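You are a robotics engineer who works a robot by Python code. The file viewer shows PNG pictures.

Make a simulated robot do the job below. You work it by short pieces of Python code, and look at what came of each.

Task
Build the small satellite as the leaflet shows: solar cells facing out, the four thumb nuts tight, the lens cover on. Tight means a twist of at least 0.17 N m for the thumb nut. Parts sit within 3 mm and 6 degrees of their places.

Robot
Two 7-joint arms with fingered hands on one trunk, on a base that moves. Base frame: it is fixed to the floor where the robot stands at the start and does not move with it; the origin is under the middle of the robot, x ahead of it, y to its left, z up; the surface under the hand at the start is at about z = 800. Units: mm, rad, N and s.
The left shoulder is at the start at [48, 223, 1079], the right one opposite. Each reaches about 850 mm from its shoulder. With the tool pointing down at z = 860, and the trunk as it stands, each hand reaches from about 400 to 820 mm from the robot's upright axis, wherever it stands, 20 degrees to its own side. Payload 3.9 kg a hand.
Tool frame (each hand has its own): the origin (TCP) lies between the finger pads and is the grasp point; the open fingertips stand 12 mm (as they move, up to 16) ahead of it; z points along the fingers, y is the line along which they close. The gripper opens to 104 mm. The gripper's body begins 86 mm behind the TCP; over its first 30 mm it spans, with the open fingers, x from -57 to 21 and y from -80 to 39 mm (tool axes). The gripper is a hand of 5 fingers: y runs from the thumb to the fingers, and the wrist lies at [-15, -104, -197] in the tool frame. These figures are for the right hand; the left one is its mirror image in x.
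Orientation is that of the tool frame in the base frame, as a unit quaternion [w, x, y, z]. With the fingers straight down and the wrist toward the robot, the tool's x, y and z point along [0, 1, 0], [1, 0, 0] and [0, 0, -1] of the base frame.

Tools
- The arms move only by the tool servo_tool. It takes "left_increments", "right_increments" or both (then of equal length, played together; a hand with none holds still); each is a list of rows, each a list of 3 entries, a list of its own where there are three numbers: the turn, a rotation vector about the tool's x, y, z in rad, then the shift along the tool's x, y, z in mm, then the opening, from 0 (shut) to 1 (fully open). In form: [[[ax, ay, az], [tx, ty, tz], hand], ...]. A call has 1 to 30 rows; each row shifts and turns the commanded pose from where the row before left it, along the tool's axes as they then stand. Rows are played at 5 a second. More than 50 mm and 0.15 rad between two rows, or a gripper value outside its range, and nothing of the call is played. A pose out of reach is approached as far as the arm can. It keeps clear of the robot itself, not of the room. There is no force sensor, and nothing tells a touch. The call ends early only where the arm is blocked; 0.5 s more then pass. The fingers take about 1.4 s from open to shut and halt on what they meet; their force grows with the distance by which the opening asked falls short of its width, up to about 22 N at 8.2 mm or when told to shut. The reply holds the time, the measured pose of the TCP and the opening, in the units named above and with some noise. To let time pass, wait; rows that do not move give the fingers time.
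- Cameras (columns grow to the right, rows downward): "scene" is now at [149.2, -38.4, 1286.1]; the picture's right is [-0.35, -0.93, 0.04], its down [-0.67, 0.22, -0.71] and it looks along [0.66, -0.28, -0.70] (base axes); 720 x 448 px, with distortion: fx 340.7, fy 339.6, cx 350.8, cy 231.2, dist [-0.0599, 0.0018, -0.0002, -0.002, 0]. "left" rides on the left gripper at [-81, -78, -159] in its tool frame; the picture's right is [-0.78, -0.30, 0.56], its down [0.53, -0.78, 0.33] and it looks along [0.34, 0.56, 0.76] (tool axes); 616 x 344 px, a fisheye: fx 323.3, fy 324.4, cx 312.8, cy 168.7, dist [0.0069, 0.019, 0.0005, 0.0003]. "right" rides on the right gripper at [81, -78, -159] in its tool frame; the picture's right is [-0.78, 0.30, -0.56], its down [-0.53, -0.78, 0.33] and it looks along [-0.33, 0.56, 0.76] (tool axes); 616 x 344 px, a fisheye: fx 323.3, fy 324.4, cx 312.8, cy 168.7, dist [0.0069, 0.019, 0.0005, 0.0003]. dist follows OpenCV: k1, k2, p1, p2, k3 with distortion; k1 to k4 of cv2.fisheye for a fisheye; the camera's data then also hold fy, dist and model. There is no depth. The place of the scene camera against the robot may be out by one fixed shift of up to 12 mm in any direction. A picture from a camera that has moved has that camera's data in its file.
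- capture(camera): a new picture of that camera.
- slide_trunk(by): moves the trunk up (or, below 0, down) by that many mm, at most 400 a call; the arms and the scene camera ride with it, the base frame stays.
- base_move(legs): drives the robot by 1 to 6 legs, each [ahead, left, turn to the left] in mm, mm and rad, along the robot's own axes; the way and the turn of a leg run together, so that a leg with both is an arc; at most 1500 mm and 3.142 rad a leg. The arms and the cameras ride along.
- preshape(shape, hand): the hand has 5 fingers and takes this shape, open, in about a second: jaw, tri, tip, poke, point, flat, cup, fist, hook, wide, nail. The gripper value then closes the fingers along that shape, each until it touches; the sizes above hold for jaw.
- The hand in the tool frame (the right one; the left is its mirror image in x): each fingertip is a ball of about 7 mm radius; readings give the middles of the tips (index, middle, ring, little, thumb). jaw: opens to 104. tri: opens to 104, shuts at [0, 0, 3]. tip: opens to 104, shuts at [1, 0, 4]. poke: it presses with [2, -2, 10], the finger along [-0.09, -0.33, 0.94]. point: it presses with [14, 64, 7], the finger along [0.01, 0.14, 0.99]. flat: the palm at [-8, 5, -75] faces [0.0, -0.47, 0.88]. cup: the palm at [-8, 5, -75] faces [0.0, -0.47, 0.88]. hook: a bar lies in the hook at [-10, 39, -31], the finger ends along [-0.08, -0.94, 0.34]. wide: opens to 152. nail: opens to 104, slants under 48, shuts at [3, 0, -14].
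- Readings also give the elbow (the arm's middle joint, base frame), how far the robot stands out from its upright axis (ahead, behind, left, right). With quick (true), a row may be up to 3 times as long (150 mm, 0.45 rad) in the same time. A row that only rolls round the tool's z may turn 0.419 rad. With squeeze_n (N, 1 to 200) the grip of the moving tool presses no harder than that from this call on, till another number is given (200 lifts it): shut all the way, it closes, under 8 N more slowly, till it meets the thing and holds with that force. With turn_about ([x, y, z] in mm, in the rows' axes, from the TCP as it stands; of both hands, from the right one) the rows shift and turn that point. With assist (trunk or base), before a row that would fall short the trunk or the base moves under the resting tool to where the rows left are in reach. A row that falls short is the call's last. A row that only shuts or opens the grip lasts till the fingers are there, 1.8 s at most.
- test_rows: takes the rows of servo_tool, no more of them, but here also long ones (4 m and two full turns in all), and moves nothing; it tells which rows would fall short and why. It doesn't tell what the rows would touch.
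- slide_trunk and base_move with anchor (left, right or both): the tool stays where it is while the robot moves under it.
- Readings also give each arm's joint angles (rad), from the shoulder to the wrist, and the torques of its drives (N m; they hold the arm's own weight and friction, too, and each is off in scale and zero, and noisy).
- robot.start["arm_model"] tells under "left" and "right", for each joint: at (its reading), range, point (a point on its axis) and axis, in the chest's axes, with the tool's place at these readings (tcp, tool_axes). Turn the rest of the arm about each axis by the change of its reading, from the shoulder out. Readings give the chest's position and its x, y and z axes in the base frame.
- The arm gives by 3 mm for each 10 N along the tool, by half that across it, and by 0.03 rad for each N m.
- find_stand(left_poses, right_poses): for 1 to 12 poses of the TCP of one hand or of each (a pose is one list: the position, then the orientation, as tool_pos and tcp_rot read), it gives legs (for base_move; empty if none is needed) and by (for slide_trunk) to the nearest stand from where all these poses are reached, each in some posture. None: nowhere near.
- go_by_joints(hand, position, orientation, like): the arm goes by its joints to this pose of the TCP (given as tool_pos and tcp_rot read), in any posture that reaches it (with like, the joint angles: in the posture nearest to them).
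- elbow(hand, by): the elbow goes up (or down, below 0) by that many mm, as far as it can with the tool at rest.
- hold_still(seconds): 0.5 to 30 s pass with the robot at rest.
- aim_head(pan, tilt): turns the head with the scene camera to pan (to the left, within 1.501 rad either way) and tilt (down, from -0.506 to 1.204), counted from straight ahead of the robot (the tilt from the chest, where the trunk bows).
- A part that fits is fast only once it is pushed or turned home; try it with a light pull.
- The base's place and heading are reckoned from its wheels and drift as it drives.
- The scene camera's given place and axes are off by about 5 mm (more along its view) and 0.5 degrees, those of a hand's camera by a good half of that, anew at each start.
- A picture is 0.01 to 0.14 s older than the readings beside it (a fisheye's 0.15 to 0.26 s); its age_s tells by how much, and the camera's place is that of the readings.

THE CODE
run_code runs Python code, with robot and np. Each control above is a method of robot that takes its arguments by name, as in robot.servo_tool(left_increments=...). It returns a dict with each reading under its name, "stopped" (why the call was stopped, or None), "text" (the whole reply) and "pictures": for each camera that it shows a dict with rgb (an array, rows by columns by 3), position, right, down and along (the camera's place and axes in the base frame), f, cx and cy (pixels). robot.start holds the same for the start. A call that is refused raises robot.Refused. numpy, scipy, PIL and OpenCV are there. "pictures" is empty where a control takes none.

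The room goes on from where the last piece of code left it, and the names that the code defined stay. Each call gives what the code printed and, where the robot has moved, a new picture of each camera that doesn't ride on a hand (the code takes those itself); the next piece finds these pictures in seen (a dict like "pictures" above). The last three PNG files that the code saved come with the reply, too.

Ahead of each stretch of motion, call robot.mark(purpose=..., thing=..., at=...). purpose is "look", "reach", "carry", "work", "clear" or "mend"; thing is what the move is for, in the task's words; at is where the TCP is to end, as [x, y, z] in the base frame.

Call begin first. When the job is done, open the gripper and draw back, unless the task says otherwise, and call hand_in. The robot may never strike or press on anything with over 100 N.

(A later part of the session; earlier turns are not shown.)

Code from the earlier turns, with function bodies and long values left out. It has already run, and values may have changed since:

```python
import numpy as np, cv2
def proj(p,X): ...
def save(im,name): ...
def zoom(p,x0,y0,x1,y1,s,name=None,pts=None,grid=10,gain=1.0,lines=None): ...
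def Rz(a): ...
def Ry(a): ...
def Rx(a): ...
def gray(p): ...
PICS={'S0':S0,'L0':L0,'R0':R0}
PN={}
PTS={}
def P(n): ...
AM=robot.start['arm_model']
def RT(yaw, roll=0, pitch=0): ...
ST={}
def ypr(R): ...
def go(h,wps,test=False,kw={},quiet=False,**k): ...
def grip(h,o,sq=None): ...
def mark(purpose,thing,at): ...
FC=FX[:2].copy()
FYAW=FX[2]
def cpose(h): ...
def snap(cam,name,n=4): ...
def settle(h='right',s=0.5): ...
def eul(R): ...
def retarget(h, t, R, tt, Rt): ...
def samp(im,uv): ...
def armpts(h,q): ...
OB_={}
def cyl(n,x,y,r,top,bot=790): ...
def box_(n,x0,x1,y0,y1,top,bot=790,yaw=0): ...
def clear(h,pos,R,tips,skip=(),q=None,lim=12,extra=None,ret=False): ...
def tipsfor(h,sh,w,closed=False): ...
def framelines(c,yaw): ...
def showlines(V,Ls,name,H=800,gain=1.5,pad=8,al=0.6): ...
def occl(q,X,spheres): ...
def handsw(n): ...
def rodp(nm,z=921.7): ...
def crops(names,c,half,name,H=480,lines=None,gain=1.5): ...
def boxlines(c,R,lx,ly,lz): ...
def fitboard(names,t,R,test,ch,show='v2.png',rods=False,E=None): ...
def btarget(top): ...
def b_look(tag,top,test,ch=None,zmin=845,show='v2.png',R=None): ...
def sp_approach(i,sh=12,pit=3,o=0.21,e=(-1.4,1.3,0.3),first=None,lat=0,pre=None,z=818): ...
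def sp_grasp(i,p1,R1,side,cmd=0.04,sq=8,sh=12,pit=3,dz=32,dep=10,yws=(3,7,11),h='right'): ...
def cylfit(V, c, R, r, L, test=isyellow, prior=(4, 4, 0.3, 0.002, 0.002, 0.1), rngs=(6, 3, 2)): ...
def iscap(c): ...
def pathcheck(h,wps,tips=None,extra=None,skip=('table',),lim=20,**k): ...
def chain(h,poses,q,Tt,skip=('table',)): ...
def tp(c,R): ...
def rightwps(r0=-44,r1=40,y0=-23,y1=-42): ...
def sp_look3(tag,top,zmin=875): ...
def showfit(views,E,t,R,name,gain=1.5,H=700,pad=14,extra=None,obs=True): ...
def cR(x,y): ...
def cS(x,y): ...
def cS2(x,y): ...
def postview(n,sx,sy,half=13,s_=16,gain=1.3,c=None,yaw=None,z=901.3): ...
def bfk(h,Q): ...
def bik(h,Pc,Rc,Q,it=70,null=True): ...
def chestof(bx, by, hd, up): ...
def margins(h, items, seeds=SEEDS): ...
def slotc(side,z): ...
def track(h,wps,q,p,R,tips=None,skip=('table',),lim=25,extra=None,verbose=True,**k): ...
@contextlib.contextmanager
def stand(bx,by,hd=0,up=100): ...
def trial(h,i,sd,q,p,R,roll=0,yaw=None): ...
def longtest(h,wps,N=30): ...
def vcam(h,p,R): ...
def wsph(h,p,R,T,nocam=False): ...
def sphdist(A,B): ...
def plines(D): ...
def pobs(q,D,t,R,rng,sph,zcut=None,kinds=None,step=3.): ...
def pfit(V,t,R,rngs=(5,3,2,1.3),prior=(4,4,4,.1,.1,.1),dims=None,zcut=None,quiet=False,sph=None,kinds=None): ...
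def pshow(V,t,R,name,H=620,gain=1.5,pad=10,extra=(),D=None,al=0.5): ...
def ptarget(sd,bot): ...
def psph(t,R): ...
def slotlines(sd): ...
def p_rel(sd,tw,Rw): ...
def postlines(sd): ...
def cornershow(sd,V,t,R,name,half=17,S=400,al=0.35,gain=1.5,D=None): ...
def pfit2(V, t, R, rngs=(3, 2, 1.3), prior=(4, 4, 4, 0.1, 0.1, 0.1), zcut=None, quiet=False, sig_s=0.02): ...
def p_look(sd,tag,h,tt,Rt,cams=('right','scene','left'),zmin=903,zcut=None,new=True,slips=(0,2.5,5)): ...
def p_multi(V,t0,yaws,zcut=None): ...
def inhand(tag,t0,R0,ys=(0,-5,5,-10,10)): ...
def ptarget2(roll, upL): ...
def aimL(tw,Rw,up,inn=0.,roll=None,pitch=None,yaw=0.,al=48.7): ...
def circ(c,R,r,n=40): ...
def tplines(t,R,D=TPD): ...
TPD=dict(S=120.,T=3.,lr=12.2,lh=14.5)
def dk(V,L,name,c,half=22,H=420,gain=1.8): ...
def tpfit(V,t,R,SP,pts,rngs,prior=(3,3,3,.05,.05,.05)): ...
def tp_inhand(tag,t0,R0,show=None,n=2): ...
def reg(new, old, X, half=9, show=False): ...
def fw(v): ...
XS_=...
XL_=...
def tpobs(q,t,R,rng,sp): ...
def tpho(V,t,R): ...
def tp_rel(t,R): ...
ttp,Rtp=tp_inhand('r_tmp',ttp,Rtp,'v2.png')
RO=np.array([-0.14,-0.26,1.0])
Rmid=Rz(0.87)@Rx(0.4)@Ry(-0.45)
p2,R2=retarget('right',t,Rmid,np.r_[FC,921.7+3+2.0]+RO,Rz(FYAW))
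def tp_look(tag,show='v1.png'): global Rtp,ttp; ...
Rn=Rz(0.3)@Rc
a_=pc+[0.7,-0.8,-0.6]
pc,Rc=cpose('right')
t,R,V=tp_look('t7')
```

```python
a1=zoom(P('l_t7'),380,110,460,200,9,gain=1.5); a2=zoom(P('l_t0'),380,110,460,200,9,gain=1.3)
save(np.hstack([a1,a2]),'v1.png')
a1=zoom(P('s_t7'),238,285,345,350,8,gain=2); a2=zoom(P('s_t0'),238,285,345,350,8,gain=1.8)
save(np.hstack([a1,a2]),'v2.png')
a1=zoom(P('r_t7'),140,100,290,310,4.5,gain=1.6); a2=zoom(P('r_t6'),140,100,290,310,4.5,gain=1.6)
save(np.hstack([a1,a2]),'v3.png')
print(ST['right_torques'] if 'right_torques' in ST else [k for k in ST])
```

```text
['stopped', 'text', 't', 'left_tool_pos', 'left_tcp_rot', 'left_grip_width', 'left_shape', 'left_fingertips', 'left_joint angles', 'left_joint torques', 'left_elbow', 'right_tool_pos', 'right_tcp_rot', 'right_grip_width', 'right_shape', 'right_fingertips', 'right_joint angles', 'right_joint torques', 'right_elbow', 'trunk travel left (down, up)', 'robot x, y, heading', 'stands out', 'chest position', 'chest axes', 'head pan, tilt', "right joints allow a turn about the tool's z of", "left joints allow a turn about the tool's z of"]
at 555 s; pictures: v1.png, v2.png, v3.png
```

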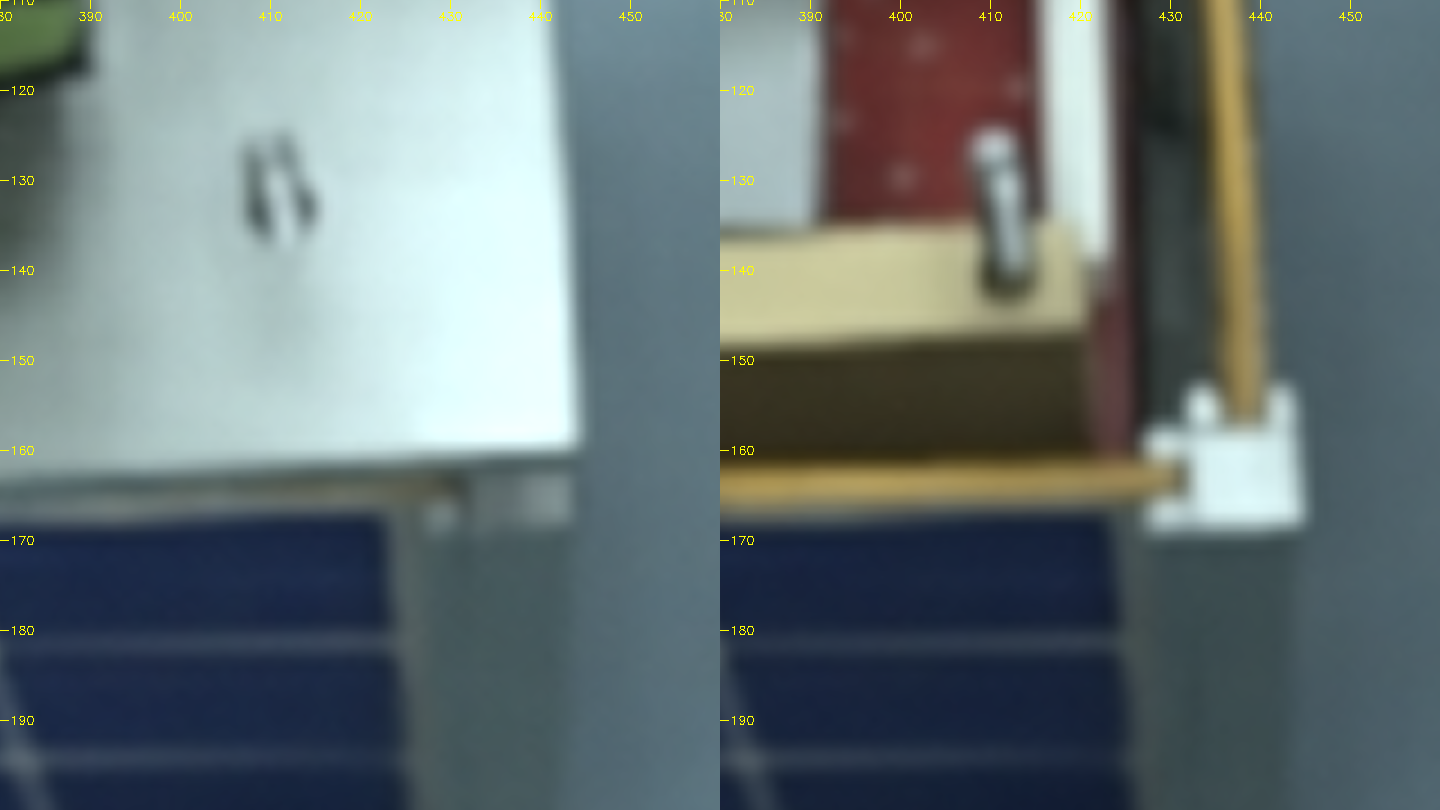

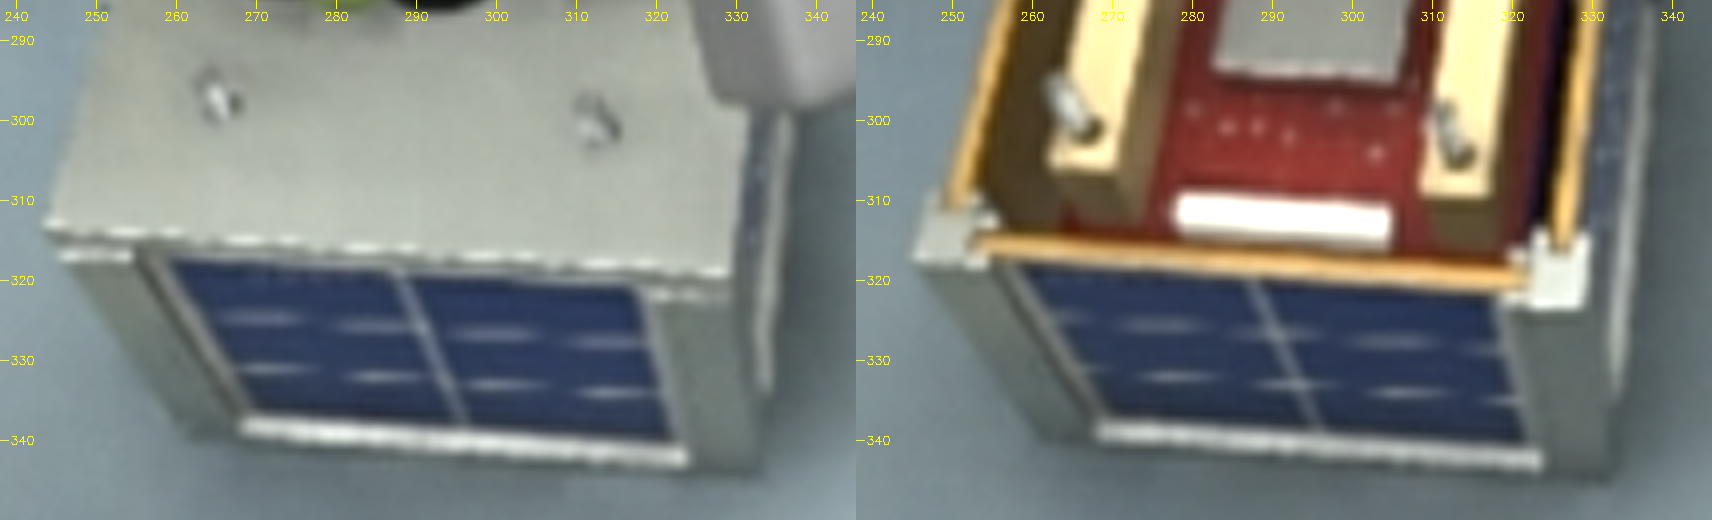

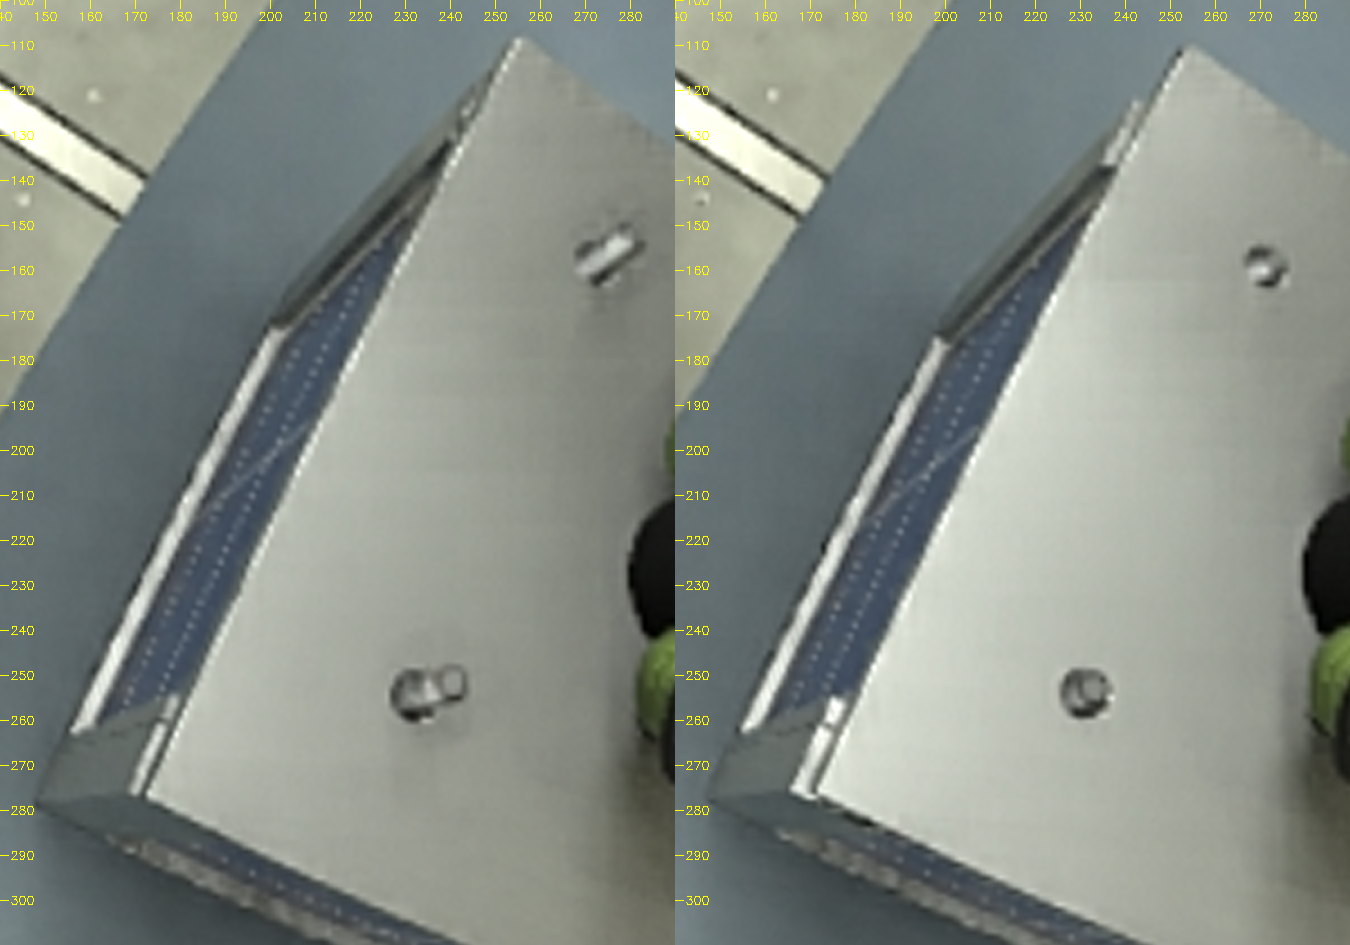

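```python
mark('mend','top plate',np.r_[FC,917.])
pc,Rc=cpose('right')
Rn=Ry(-4.0)@Rc; piv=pc+[0,0,-12]
p2=piv+Ry(-4.0)@(pc-piv)+[-0.3,0.3,6.0]
go('right',[(p2,Rn,None,2.0)],w=0.02); settle('right',0.5)
t,R,V=tp_look('t8')
```

```text
right t 556.5 pos [ 415.7  -502.94  922.6 ] ypr [89.54 -5.27 -0.02] w 19.2 meas-cmd [ 0.77 -1.68  1.7 ] [0.36 0.17 0.  ] stopped None q [1.538, 0.248, -1.698, 1.957, 1.223, -0.843, 0.227]
right t 557.0 pos [ 415.5  -502.94  922.7 ] ypr [89.54 -5.27 -0.02] w 19.0 meas-cmd [ 0.57 -1.68  1.8 ] [0.36 0.17 0.  ] stopped None q [1.538, 0.248, -1.698, 1.957, 1.225, -0.843, 0.227]
557.0 in tool [ 0.23 -1.91 12.23] [  -1.45    0.22 -170.46] ([83], 0.12, []) [[8.1, 14.7, 3.4], [-8.6, 17.9, 4.1]] [-0.6, -17.8, 3.8] 19.0
s_t8 patches 14 shift [ 0.41 -0.16] res 0.16 
l_t8 patches 12 shift [0.01 0.01] res 0.14 
[ 417.17 -504.71  910.4 ] [ 1.03 -0.09  3.66] ([75, 37], 0.15, [[[-2.7, 1.5], [0.9, 0.4], [2.2, 0.7]], [[-0.9, 0.3]]])
FL [  0.03  -0.77 -17.52] FR [  0.25  -0.77 -17.41] NL [  0.17  -0.99 -13.18] NR [  0.39  -0.99 -13.07]
at 557 s; pictures: scene, v2.png, v1.png
```

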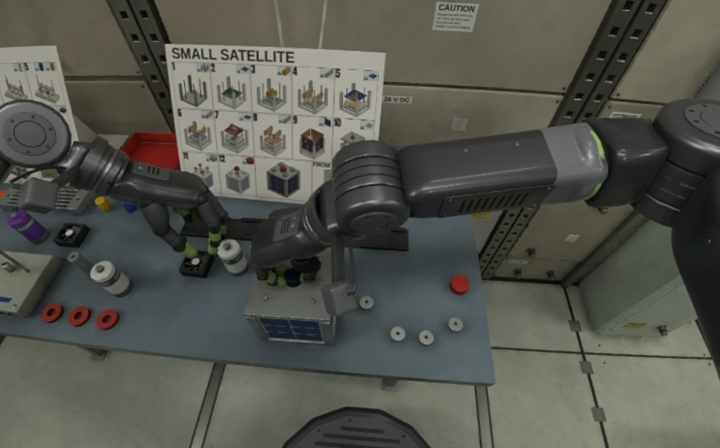

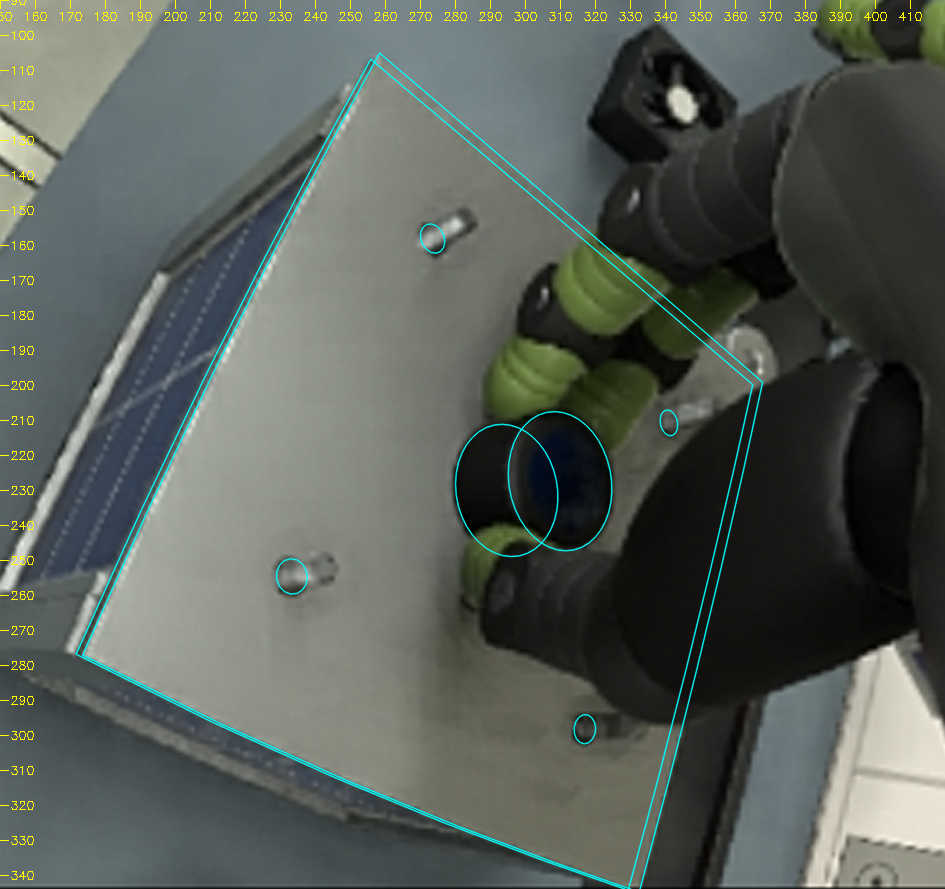

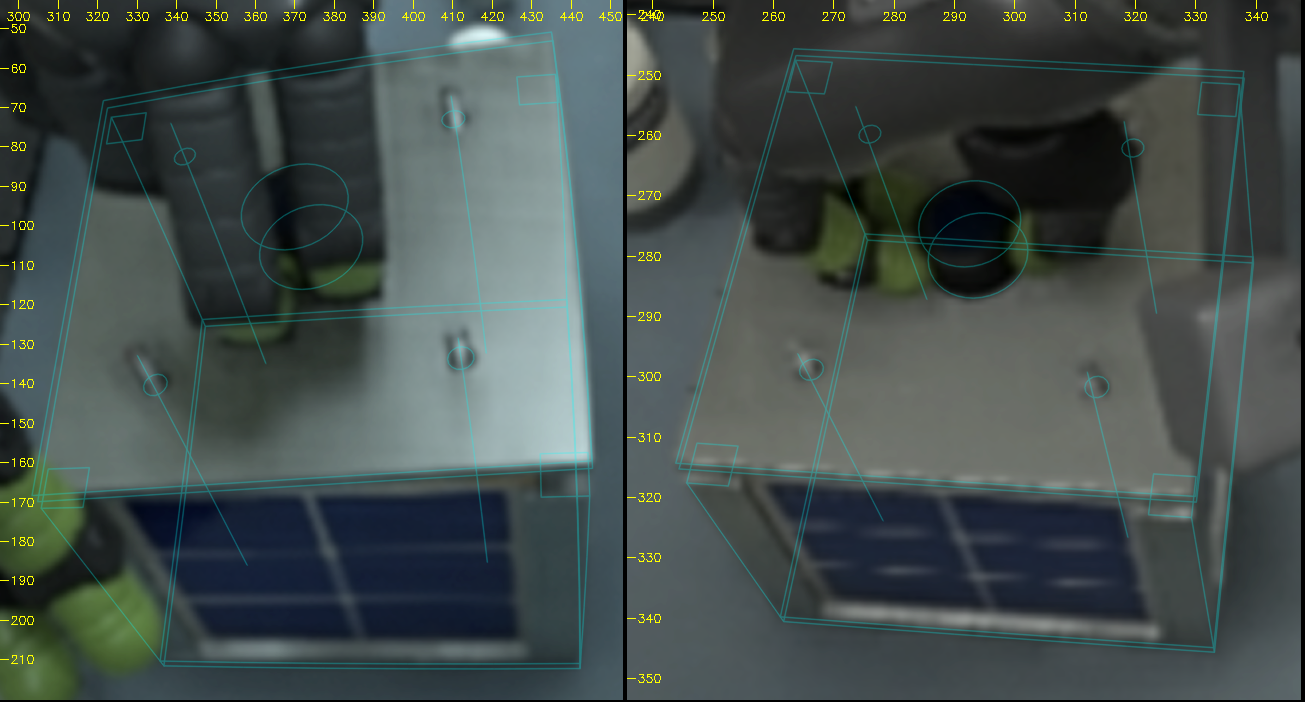

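```python
grip('right',0.33,200); settle('right',0.5)
def tp_ext(tag,t,R,show='v1.png'):
    snap('right','r_'+tag); snap('left','l_'+tag); snap('scene','s_'+tag); reg('s_'+tag,'s_t0',XS_,7); reg('l_'+tag,'l_t0',XL_,9)
    V=[P('l_'+tag),P('s_'+tag)]; SP=[handsw(q['name']) for q in V]; best=None
    for t0,R0 in((t,R),(np.r_[FC,905.7],Rz(FYAW))):
        t1,R1=tpfit(V,t0,R0,SP,None,(4,3,2,1.3),prior=(3,3,3,.05,.05,.05)); n=sum(tpfit.info[0])*(1 if tpfit.info[1]<0.3 else 0.5)
        if best is None or n>best[0]: best=(n,t1,R1,tpfit.info)
    n,t,R,info=best; print(t,eul(R),info); tp_rel(t-RO,R)
    showlines(V,tplines(t,R,TPD)+framelines(FC,FYAW),show,H=700,al=0.3,gain=1.2); return t,R,V
t,R,V=tp_ext('t9',t,R)
```

```text
right t 558.5 pos [ 415.   -503.04  922.1 ] ypr [89.67 -5.39  0.21] w 34.8 meas-cmd [ 0.07 -1.78  1.2 ] [0.13 0.06 0.11] stopped None q [1.538, 0.246, -1.7, 1.957, 1.222, -0.845, 0.229]
[[8.4, 24.5, 3.2], [-9.1, 24.4, 4.4], [-25.8, -7.7, -56.3], [-35.8, -8.4, -62.9], [0.3, -25.6, 3.4]]
right t 559.0 pos [ 415.1  -503.04  922.2 ] ypr [89.67 -5.39  0.21] w 34.7 meas-cmd [ 0.17 -1.78  1.3 ] [0.13 0.06 0.11] stopped None q [1.538, 0.246, -1.7, 1.957, 1.222, -0.845, 0.229]
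s_t9 patches 15 shift [ 0.6  -0.14] res 0.14 
l_t9 patches 13 shift [ 0.01 -0.1 ] res 0.10 
[ 416.97 -504.14  906.05] [ 0.95  1.13 -0.42] ([83, 45], 0.15, [])
FL [  0.15  -0.18 -18.73] FR [  0.29  -0.16 -20.07] NL [  0.16  -0.3  -19.23] NR [  0.29  -0.29 -20.58]
at 559 s; pictures: scene, v1.png
```

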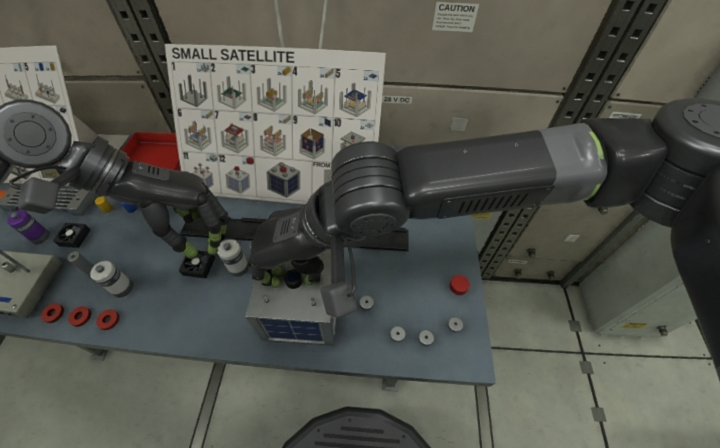

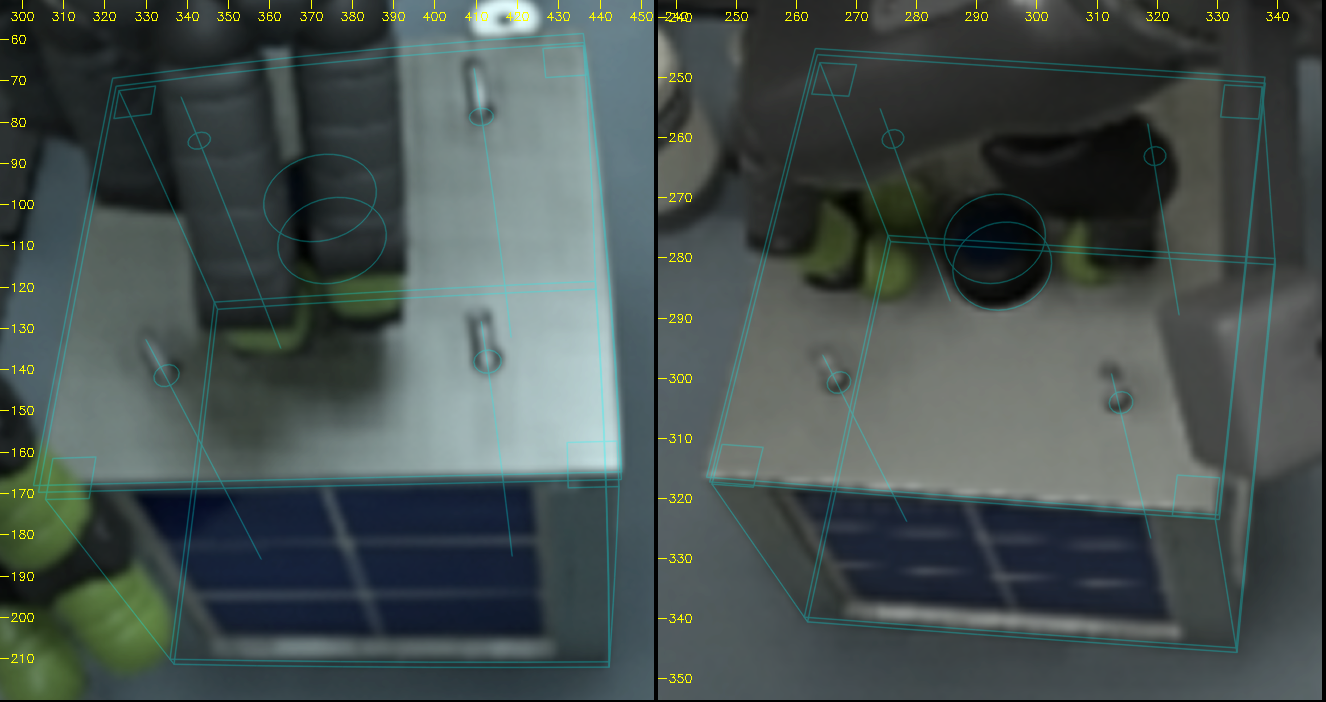

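```python
q=P('r_t0')
def nutlines(c,r=11.,h=14.9,R=np.eye(3)): return [circ(c,R,r),circ(c-R@[0,0,h],R,r),circ(c,R,2.5,16)]
ims=[dk([q],nutlines(PTS[k]),None,PTS[k]-[0,0,6],half=20,H=450,gain=1.2) for k in('n1','n2','n3')]+[dk([P('l_t0')],nutlines(PTS['n1']),None,PTS['n1']-[0,0,6],half=20,H=450,gain=1.2)]
save(np.hstack(ims),'v1.png')
save(np.rot90(zoom(q,395,25,480,155,9,gain=1.1,grid=0)),'v2.png')
save(zoom(P('s_t0'),175,120,385,210,8,gain=1.3,grid=0),'v3.png')
```

```text
at 559 s; pictures: v1.png, v2.png, v3.png
```

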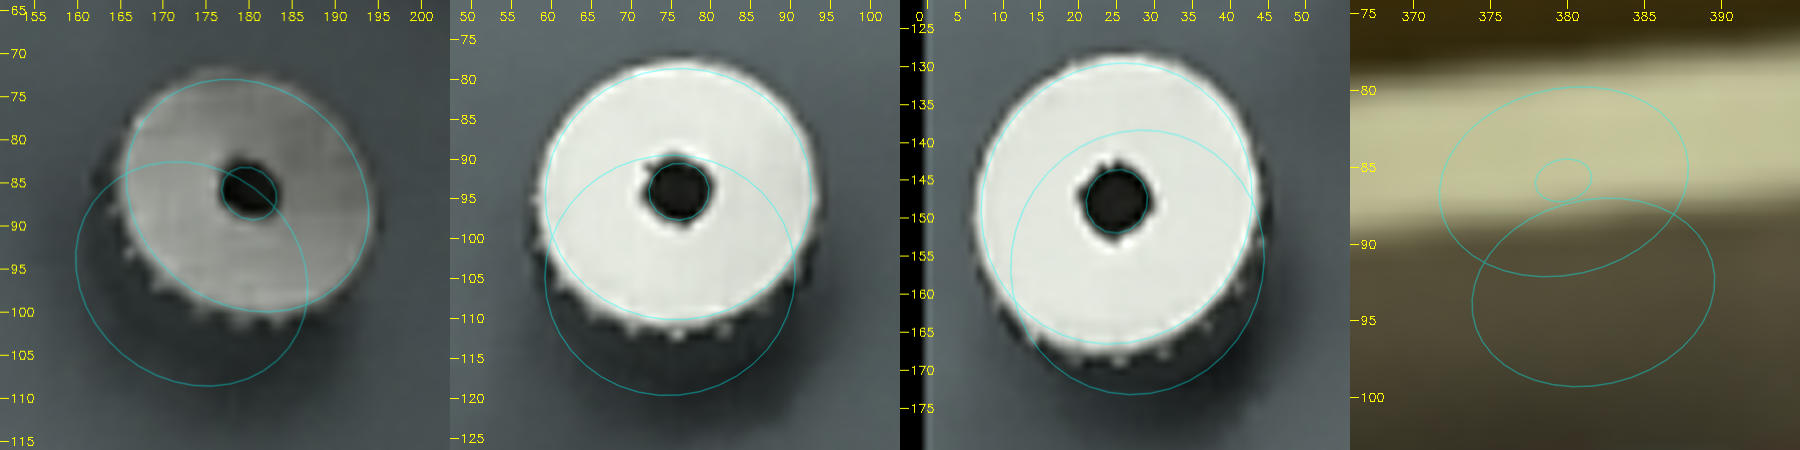

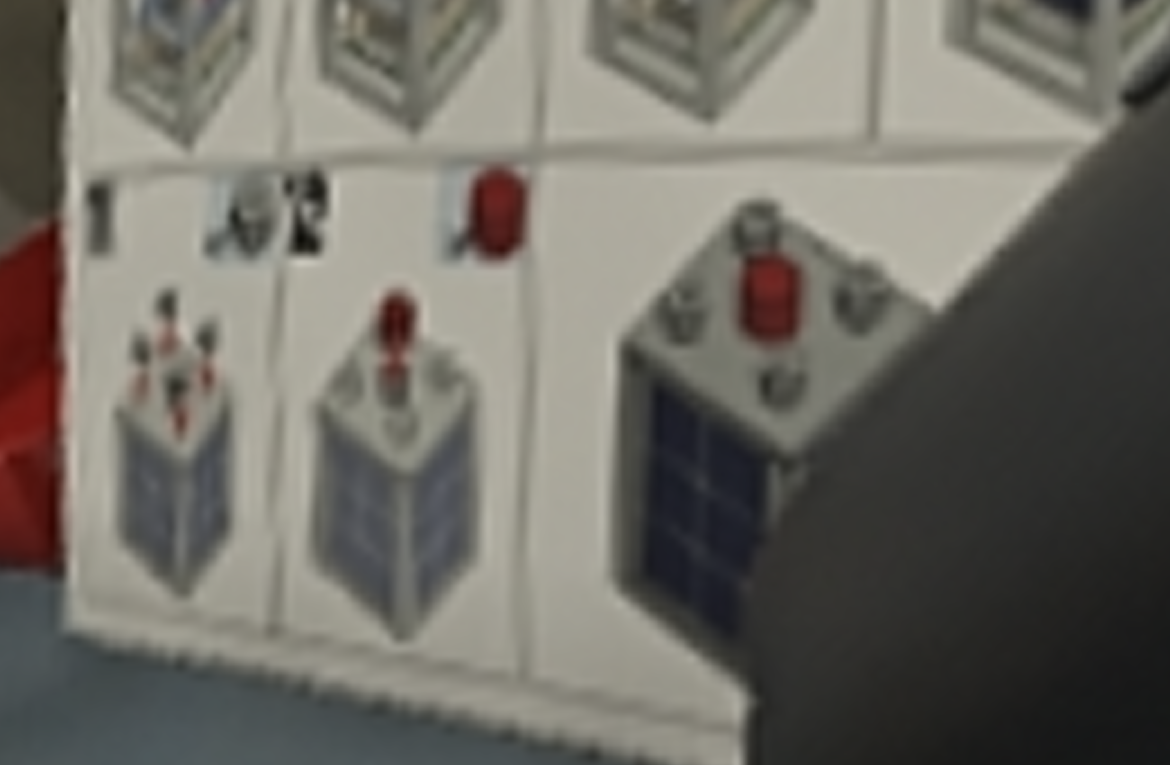

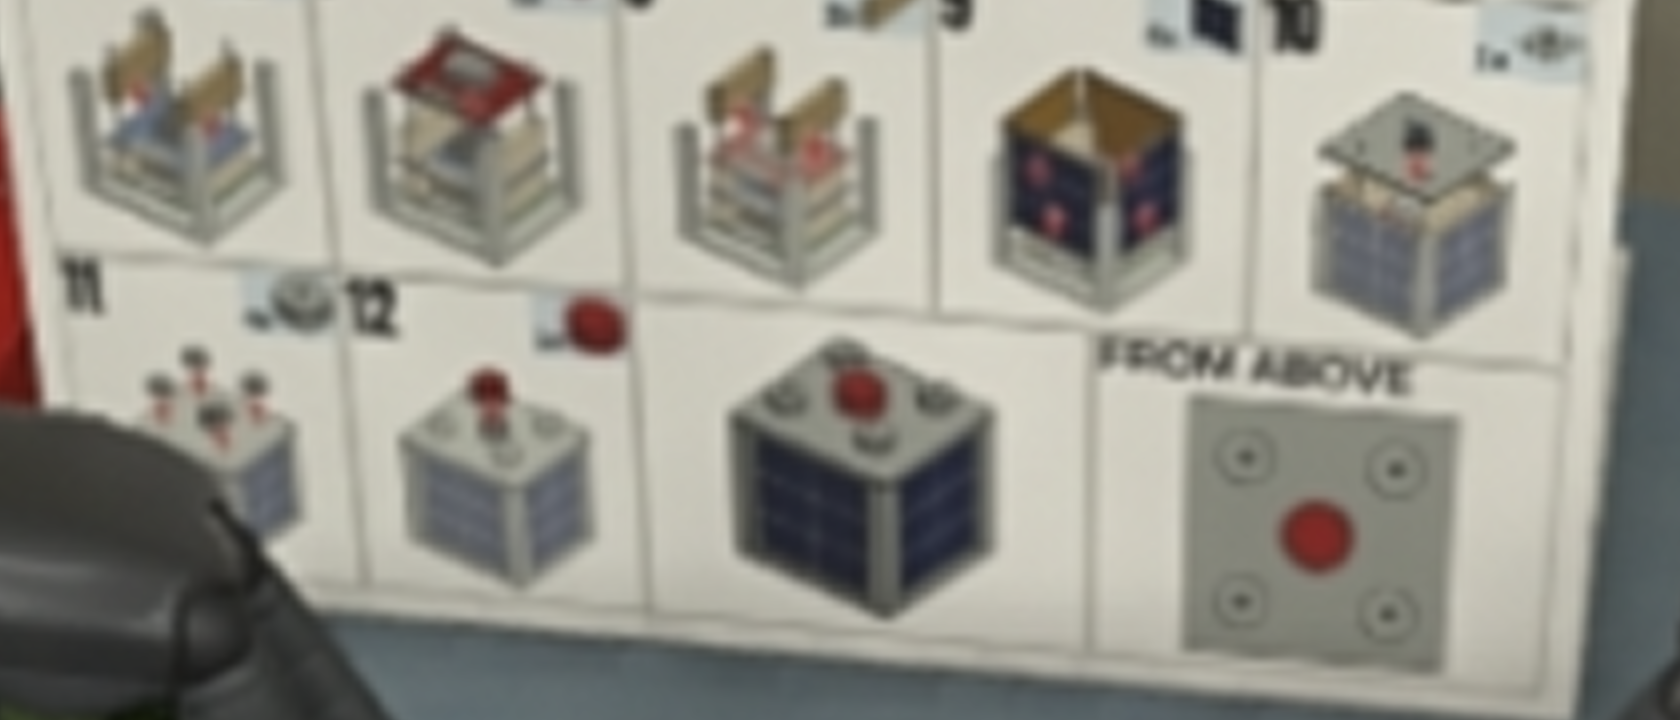

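```python
c=[]
for n in PICS:
    if n not in PN or n=='r_tmp' or 'state' not in PICS[n]: continue
    q=P(n)
    for k in('n1','n2','n3','n4'):
        X=PTS[k]; u=proj(q,X); v=q['position']-X; d=np.linalg.norm(v)
        if not(20<u[0]<q['rgb'].shape[1]-20 and 20<u[1]<q['rgb'].shape[0]-20): continue
        try:
            if occl(q,X[None],handsw(n))[0]: continue
        except Exception: continue
        g=gray(q); uu=proj(q,circ(X,np.eye(3),7,12)); val=samp(g,uu[None])[0]
        if val.min()<70 or val.min()<1.25*samp(g,u[None,None])[0,0]: continue
        c.append((np.hypot(*v[:2])/d*q['f']/d,n,k))
c.sort(reverse=True); print([(round(a,2),n,k) for a,n,k in c[:12]])
seen_=set(); ims=[]
for a_,n,k in c:
    if n[:4] in seen_: continue
    seen_.add(n[:4]); ims.append(dk([P(n)],nutlines(PTS[k],11.7),None,PTS[k]-[0,0,6],half=22,H=440,gain=2.0))
    if len(ims)==8: break
save(np.vstack([np.hstack(ims[:4]),np.hstack(ims[4:8])]),'v1.png')
```

```text
[(np.float64(0.92), 'R19', 'n1'), (np.float64(0.9), 'r_t1', 'n2'), (np.float64(0.83), 'l_d2', 'n1'), (np.float64(0.82), 'l_d3', 'n1'), (np.float64(0.77), 'l_d1', 'n1'), (np.float64(0.76), 'r_t0', 'n1'), (np.float64(0.7), 'L19', 'n2'), (np.float64(0.68), 'L19', 'n3'), (np.float64(0.66), 'r_p4u', 'n2'), (np.float64(0.66), 'r_t0', 'n2'), (np.float64(0.65), 'r_p4u', 'n3'), (np.float64(0.64), 'l_sp6e', 'n2')]
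at 559 s; pictures: v1.png
```

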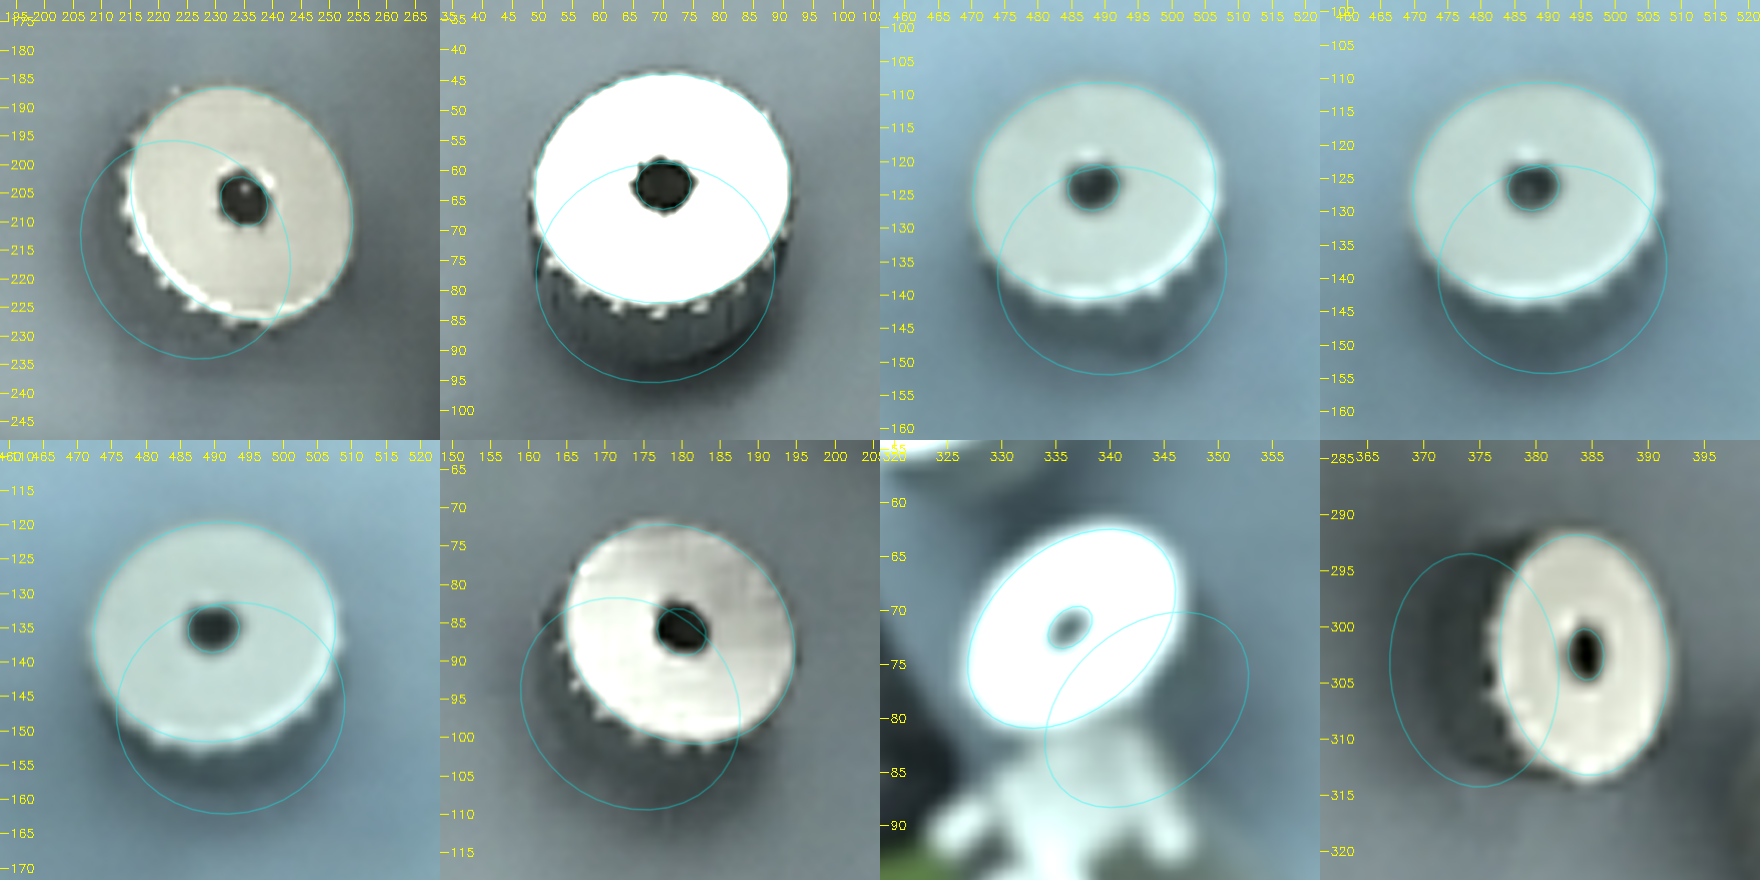

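```python
print(ST['robot x, y, heading'],ST['chest position'],ST["right joints allow a turn about the tool's z of"])
box_('sat',FC[0]-60,FC[0]+60,FC[1]-60,FC[1]+60,904.7,yaw=FYAW); cyl('lens',FC[0],FC[1],12,919.3)
for k in ['postNR','postNL','postFR','postFL','fbase','board','shield','spL','spR','panB','panR','panL','panN']: OB_.pop(k,None)
S0=(92.8,-624,0,100)
yaws=np.arange(-20,201,20); print(yaws)
for nm in('FL','FR','NL','NR'):
    m,Q=margins('right',[(S0,rodp(nm,925),RT(y)) for y in yaws]); print(nm,np.round(m,2))
for k in('n1','n2','n3','n4'):
    m,Q=margins('right',[(S0,PTS[k],RT(y)) for y in yaws]); print(k,np.round(m,2))
m,Q=margins('right',[(S0,np.array([490,-770,815.]),RT(y)) for y in yaws]); print('cover',np.round(m,2))
print(np.array(AM['right']['range']))
```

```text
[92.8, -623.9, 0.003] [75.7, -621.0, 1182.0] [2.618, -2.793]
[-20   0  20  40  60  80 100 120 140 160 180 200]
FL [ 0.13  0.23  0.35  0.46  0.54  0.56  0.54  0.47  0.36  0.23  0.08 -0.12]
FR [0.29 0.41 0.45 0.44 0.49 0.59 0.73 0.67 0.56 0.44 0.32 0.2 ]
NL [0.05 0.15 0.28 0.4  0.47 0.54 0.55 0.5  0.41 0.3  0.17 0.06]
NR [0.21 0.3  0.29 0.26 0.29 0.37 0.49 0.64 0.61 0.5  0.38 0.27]
n1 [0.34 0.41 0.36 0.37 0.43 0.53 0.66 0.81 0.77 0.65 0.52 0.41]
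n2 [0.26 0.18 0.14 0.15 0.21 0.31 0.43 0.55 0.67 0.73 0.62 0.53]
n3 [0.16 0.09 0.07 0.1  0.17 0.28 0.39 0.51 0.61 0.69 0.61 0.53]
n4 [0.14 0.09 0.1  0.15 0.25 0.36 0.48 0.59 0.69 0.66 0.57 0.5 ]
cover [0.36 0.32 0.34 0.41 0.52 0.65 0.79 0.85 0.7  0.57 0.48 0.42]
[[-1.15  2.97]
 [-0.4   2.57]
 [-2.57  2.57]
 [ 0.03  2.51]
 [-2.86  2.86]
 [-2.01  2.01]
 [-3.    3.  ]]
at 559 s; pictures: none, as the robot has not moved
```

```python
TLs=tipsfor('left','tri',1); TRo=tipsfor('right','tri',33)
def armsph(h,q):
    A=armpts(h,q)[0]; F=np.concatenate([np.linspace(A[3],A[5],10),np.linspace(A[2],A[3],4)]); return np.c_[F,np.r_[np.linspace(48,40,10),[50]*4]]
ys=np.arange(20,161,20); RS={}
for nm in('FL','FR','NL','NR'):
    m,Q=margins('right',[(S0,rodp(nm,918.5),RT(y)) for y in ys]); RS[nm]=[np.vstack([wsph('right',rodp(nm,918.5),RT(y),TRo)[::2],armsph('right',q)]) for y,q in zip(ys,Q)]
LSE=np.array([ST['left_joint angles'],[1.3,0.8,-1.5,1.6,0.6,-1.2,1.0],[1.5,1.2,-1.2,1.5,1.5,-1.4,-1.2]])
print(ys)
for sp,v in dict(A=[0,49,0],N=[-48,0,0],F=[48,0,0]).items():
    for yw in {'A':(-60,-90,-120),'N':(-45,-70,-90),'F':(-90,-110,-135)}[sp]:
        for pt in (0,15):
            R=RT(yw,0,-pt); p=fw(v)+[0,0,915.5]
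            m,Q=margins('left',[(S0,p,R)],LSE); Ls=np.vstack([wsph('left',p,R,TLs)[::2],armsph('left',Q[0])])
            print(sp,yw,pt,'z',np.round(R[:,2],2),'m %.2f'%m[0],{nm:np.round([sphdist(Ls,r) for r in RS[nm]]).astype(int).tolist() for nm in {'A':('NR','FR'),'N':('FL','FR'),'F':('NL','NR')}[sp]},clear('left',p,R,TLs,skip=('table','sat'),lim=8))
```

```text
[ 20  40  60  80 100 120 140 160]
A -60 0 z [ 0.  0. -1.] m 0.14 {'NR': [13, 6, 4, 6, 4, -6, 1, 12], 'FR': [34, 24, 12, 3, 1, -1, -1, -6]} [(5.4, 'rodFL', 'middle')]
A -60 15 z [ 0.13 -0.22 -0.97] m 0.13 {'NR': [21, 13, 12, 9, 16, 7, 4, 15], 'FR': [48, 35, 22, 12, 12, 8, 9, 8]} []
A -90 0 z [ 0.  0. -1.] m 0.33 {'NR': [12, 3, 0, -4, 4, -4, -10, 4], 'FR': [22, 14, 4, -1, -2, -4, -9, -14]} []
A -90 15 z [ 0.   -0.26 -0.97] m 0.40 {'NR': [22, 14, 10, 6, 11, 9, 6, 14], 'FR': [38, 25, 16, 10, 7, 4, 7, 4]} []
A -120 0 z [ 0.  0. -1.] m 0.51 {'NR': [9, 0, 0, -5, -4, -8, -5, -1], 'FR': [12, 2, -7, -11, -10, -15, -16, -15]} [(6.5, 'rodNL', 'index'), (7.0, 'lens', 'middle')]
A -120 15 z [-0.13 -0.22 -0.97] m 0.65 {'NR': [19, 9, 9, 5, 12, 5, 8, 16], 'FR': [21, 12, 3, -4, -4, -4, -8, -10]} []
N -45 0 z [ 0.  0. -1.] m -0.26 {'FL': [-56, -38, -6, 4, 13, 11, 5, -5], 'FR': [-11, 24, 23, 15, 6, 0, -2, -5]} [(5.3, 'rodNR', 'index')]
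N -45 15 z [ 0.18 -0.18 -0.97] m -0.44 {'FL': [-8, 0, 12, 23, 19, 10, 2, -4], 'FR': [26, 37, 41, 28, 17, 10, 6, 4]} []
N -70 0 z [ 0.  0. -1.] m 0.03 {'FL': [-49, -17, -9, -1, 9, 17, 13, 7], 'FR': [2, 17, 13, 3, -5, -10, -10, -15]} [(6.9, 'rodNR', 'middle')]
N -70 15 z [ 0.09 -0.24 -0.97] m 0.03 {'FL': [-17, -13, -4, 6, 16, 12, 5, -2], 'FR': [23, 34, 26, 16, 6, -2, -2, -3]} []
N -90 0 z [ 0.  0. -1.] m 0.15 {'FL': [-20, -9, -2, 5, 13, 15, 13, 11], 'FR': [-4, 6, 14, 10, 2, -8, -13, -11]} [(3.4, 'rodNR', 'middle')]
N -90 15 z [ 0.   -0.26 -0.97] m 0.20 {'FL': [-16, -11, -7, 2, 8, 5, 0, -3], 'FR': [15, 22, 18, 8, 0, -6, -10, -10]} []
F -90 0 z [ 0.  0. -1.] m 0.50 {'NL': [17, 8, 1, 6, 9, 3, -4, -15], 'NR': [9, 12, 3, -1, 8, 16, 16, 14]} [(5.3, 'rodFR', 'index')]
F -90 15 z [ 0.   -0.26 -0.97] m 0.54 {'NL': [14, 5, 1, 3, 11, 10, 8, 7], 'NR': [11, 14, 13, 5, 5, 19, 23, 24]} []
F -110 0 z [ 0.  0. -1.] m 0.63 {'NL': [11, 7, 10, 16, 14, 8, 2, -10], 'NR': [0, 5, 1, -9, 2, 10, 15, 14]} []
F -110 15 z [-0.09 -0.24 -0.97] m 0.74 {'NL': [13, 4, 9, 16, 20, 19, 19, 18], 'NR': [8, 8, 13, 5, 5, 18, 22, 25]} []
F -135 0 z [ 0.  0. -1.] m 0.67 {'NL': [0, 1, 11, 16, 15, 14, 10, -13], 'NR': [0, -4, 0, -9, -8, 6, 8, 16]} [(3.4, 'rodFR', 'middle')]
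F -135 15 z [-0.18 -0.18 -0.97] m 0.53 {'NL': [11, 3, 8, 19, 23, 23, 18, 18], 'NR': [10, 5, 13, 6, 7, 17, 21, 26]} []
at 559 s; pictures: none, as the robot has not moved
```

```python
WL=20; TLs=tipsfor('left','tri',WL)
def lpress(v,yw,pt,dz=0):
    R=RT(yw,0,-pt); c=fw(v)+[0,0,904.7+7+dz]; return c-R@[0,WL/2+7,3.9],R
for sp,v,nms,yws in (('Ln',[-42,52,0],('FL','FR','NR'),(-70,-80,-90)),('A',[0,52,0],('NR','FR'),(-80,-90)),('F',[51,-3,0],('NL',),(-100,-120,-140)),('Lf',[42,52,0],('NL',),(-90,-100))):
    for yw in yws:
        for pt in (30,42):
            p,R=lpress(v,yw,pt)
            m,Q=margins('left',[(S0,p,R)],LSE); Ls=np.vstack([wsph('left',p,R,TLs)[::2],armsph('left',Q[0])])
            print(sp,yw,pt,'m %.2f'%m[0],{nm:np.round([sphdist(Ls,r) for r in RS[nm]]).astype(int).tolist() for nm in nms},clear('left',p,R,TLs,skip=('table',),lim=10,q=Q[0]))
```

```text
Ln -70 30 m 0.08 {'FL': [28, 38, 38, 25, 13, 7, 4, 6], 'FR': [81, 86, 74, 62, 54, 52, 48, 52], 'NR': [54, 42, 33, 28, 26, 24, 28, 25]} [(-0.1, 'sat', 'indextip'), (8.5, 'rodNL', 'middletip')]
Ln -70 42 m 0.32 {'FL': [32, 42, 44, 30, 19, 15, 12, 13], 'FR': [88, 90, 77, 66, 58, 57, 52, 56], 'NR': [58, 46, 37, 33, 32, 30, 36, 32]} [(-0.1, 'sat', 'indextip')]
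Ln -80 30 m 0.23 {'FL': [26, 37, 30, 18, 6, -1, -3, 0], 'FR': [83, 83, 70, 61, 52, 50, 46, 50], 'NR': [52, 40, 31, 28, 24, 26, 27, 26]} [(-0.1, 'sat', 'indextip'), (6.8, 'rodNL', 'middletip')]
Ln -80 42 m 0.43 {'FL': [31, 40, 36, 23, 11, 7, 3, 7], 'FR': [87, 89, 76, 64, 57, 55, 51, 55], 'NR': [56, 44, 35, 33, 30, 31, 34, 33]} [(-0.1, 'sat', 'indextip'), (9.5, 'rodNL', 'middletip')]
Ln -90 30 m 0.42 {'FL': [25, 32, 21, 10, 0, -8, -9, -7], 'FR': [81, 75, 63, 54, 51, 47, 45, 49], 'NR': [51, 39, 29, 27, 23, 27, 25, 24]} [(-0.1, 'sat', 'indextip'), (5.2, 'rodNL', 'middletip')]
Ln -90 42 m 0.53 {'FL': [30, 39, 28, 14, 4, 0, -5, 2], 'FR': [85, 82, 70, 61, 55, 54, 50, 53], 'NR': [55, 43, 34, 31, 29, 32, 33, 32]} [(-0.1, 'sat', 'indextip'), (7.9, 'rodNL', 'middletip')]
A -80 30 m 0.43 {'NR': [45, 35, 31, 28, 29, 32, 28, 34], 'FR': [66, 54, 42, 33, 32, 27, 33, 29]} [(-0.1, 'sat', 'indextip')]
A -80 42 m 0.54 {'NR': [49, 40, 35, 33, 34, 38, 35, 40], 'FR': [70, 57, 46, 38, 37, 33, 38, 36]} [(-0.1, 'sat', 'indextip')]
A -90 30 m 0.55 {'NR': [45, 37, 32, 29, 30, 33, 29, 35], 'FR': [65, 53, 41, 32, 30, 26, 31, 27]} [(-0.1, 'sat', 'indextip')]
A -90 42 m 0.66 {'NR': [49, 41, 37, 35, 36, 40, 37, 42], 'FR': [68, 56, 44, 36, 35, 32, 36, 35]} [(-0.1, 'sat', 'indextip')]
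F -100 30 m 0.75 {'NL': [23, 15, 9, 13, 23, 30, 29, 23]} [(-10.4, 'sat', 'thumbtip')]
F -100 42 m 0.64 {'NL': [21, 18, 14, 15, 25, 30, 32, 25]} [(-11.1, 'sat', 'thumbtip')]
F -120 30 m 0.50 {'NL': [27, 20, 20, 25, 34, 40, 33, 28]} [(-0.6, 'sat', 'thumbtip')]
F -120 42 m 0.39 {'NL': [28, 24, 24, 30, 38, 43, 37, 32]} [(-2.6, 'sat', 'thumbtip')]
F -140 30 m 0.28 {'NL': [30, 23, 26, 35, 39, 44, 36, 31]} [(-0.1, 'sat', 'indextip')]
F -140 42 m 0.13 {'NL': [32, 29, 30, 39, 44, 49, 41, 37]} [(-0.1, 'sat', 'indextip')]
Lf -90 30 m 0.69 {'NL': [9, 8, 14, 7, 9, 16, 23, 28]} [(-0.1, 'sat', 'indextip'), (6.8, 'rodFL', 'indextip')]
Lf -90 42 m 0.81 {'NL': [14, 10, 17, 12, 12, 21, 27, 32]} [(-0.1, 'sat', 'indextip'), (8.8, 'rodFL', 'indextip')]
Lf -100 30 m 0.66 {'NL': [11, 9, 16, 8, 12, 21, 26, 30]} [(-0.1, 'sat', 'indextip'), (8.3, 'rodFL', 'indextip')]
Lf -100 42 m 0.55 {'NL': [16, 13, 20, 14, 16, 25, 29, 34]} [(-0.1, 'sat', 'indextip')]
at 559 s; pictures: none, as the robot has not moved
```

```python
for k in('n1','n2','n3','n4'): cyl(k,PTS[k][0],PTS[k][1],12.5,815)
cyl('cover',490,-770,16,820)
for k in('n1','n2','n3','n4'):
    print(k,{y:[(a,b) for a,b,c in clear('right',np.r_[PTS[k][:2],813.8],RT(y),tipsfor('right','tri',35),skip=('table',k),lim=12)] for y in(0,20,40,90,130,150,165)})
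pL,RL=lpress([-42,52,0],-72,42); print(pL)
pc,Rc=cpose('right'); gN=np.r_[PTS['n2'][:2],813.8]
wr=[(pc+[0,0,38],Rc,None,14),(np.array([395,-630,945.]),RT(125),0.34,40),(gN+[0,0,36],RT(150),0.34,30)]
wl=[(pL+[0,14,22],RL,0.19,14)]
pathcheck('right',wr,lim=15,w=0.13,blend=25); pathcheck('left',wl,tips=TLs,lim=15); longtest('right',wr); longtest('left',wl+[(pL,RL)])
```

```text
n1 {0: [], 20: [], 40: [(7.6, 'sat')], 90: [(-2.8, 'sat')], 130: [(-7.5, 'sat')], 150: [(-13.1, 'sat')], 165: [(-13.1, 'sat')]}
n2 {0: [], 20: [], 40: [], 90: [(0.5, 'n3')], 130: [], 150: [], 165: []}
n3 {0: [], 20: [], 40: [(5.1, 'n2')], 90: [(-2.9, 'n2')], 130: [(3.2, 'n2'), (10.6, 'n4')], 150: [], 165: []}
n4 {0: [], 20: [], 40: [], 90: [(5.9, 'n3')], 130: [(2.6, 'n3')], 150: [(5.8, 'n3')], 165: []}
[ 369.44 -437.7   903.22]
13 rows; margin 0.51 err 0.0 end elbow [ 397. -990. 1098.] q [ 1.33  0.53 -1.65  1.85  1.93 -1.27 -1.42] {'lens': (4.7, 'thumbtip', [415.0, -501.0, 925.0]), 'sat': (9.3, 'indextip', [415.0, -501.0, 925.0])}
9 rows; margin 0.01 err 43.8 end elbow [ 117.  -67. 1171.] q [ 0.97  1.61 -1.62  2.18  2.85 -0.64 -2.26] {}
every row is in reach
right fingertips at the last pose, as now bent (base frame): [[358.0, -661.0, 845.0], [367.0, -647.0, 845.0], [402.0, -648.0, 904.0], [409.0, -640.0, 912.0], [405.0, -679.0, 846.0]]
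left hand would fall short: row 28, 29, 30 (row 28: joint 3, 5 at its end (1 is at the shoulder); short by 6.0 mm and 0.017 rad; another posture of the arm reaches the last pose; with assist the robot looks for a place from which the rows are in reach)
left fingertips at the last pose, as now bent (base frame): [[366.0, -451.0, 907.0], [382.0, -446.0, 908.0], [381.0, -388.0, 937.0], [390.0, -379.0, 941.0], [368.0, -427.0, 889.0]]
at 559 s; pictures: scene
```

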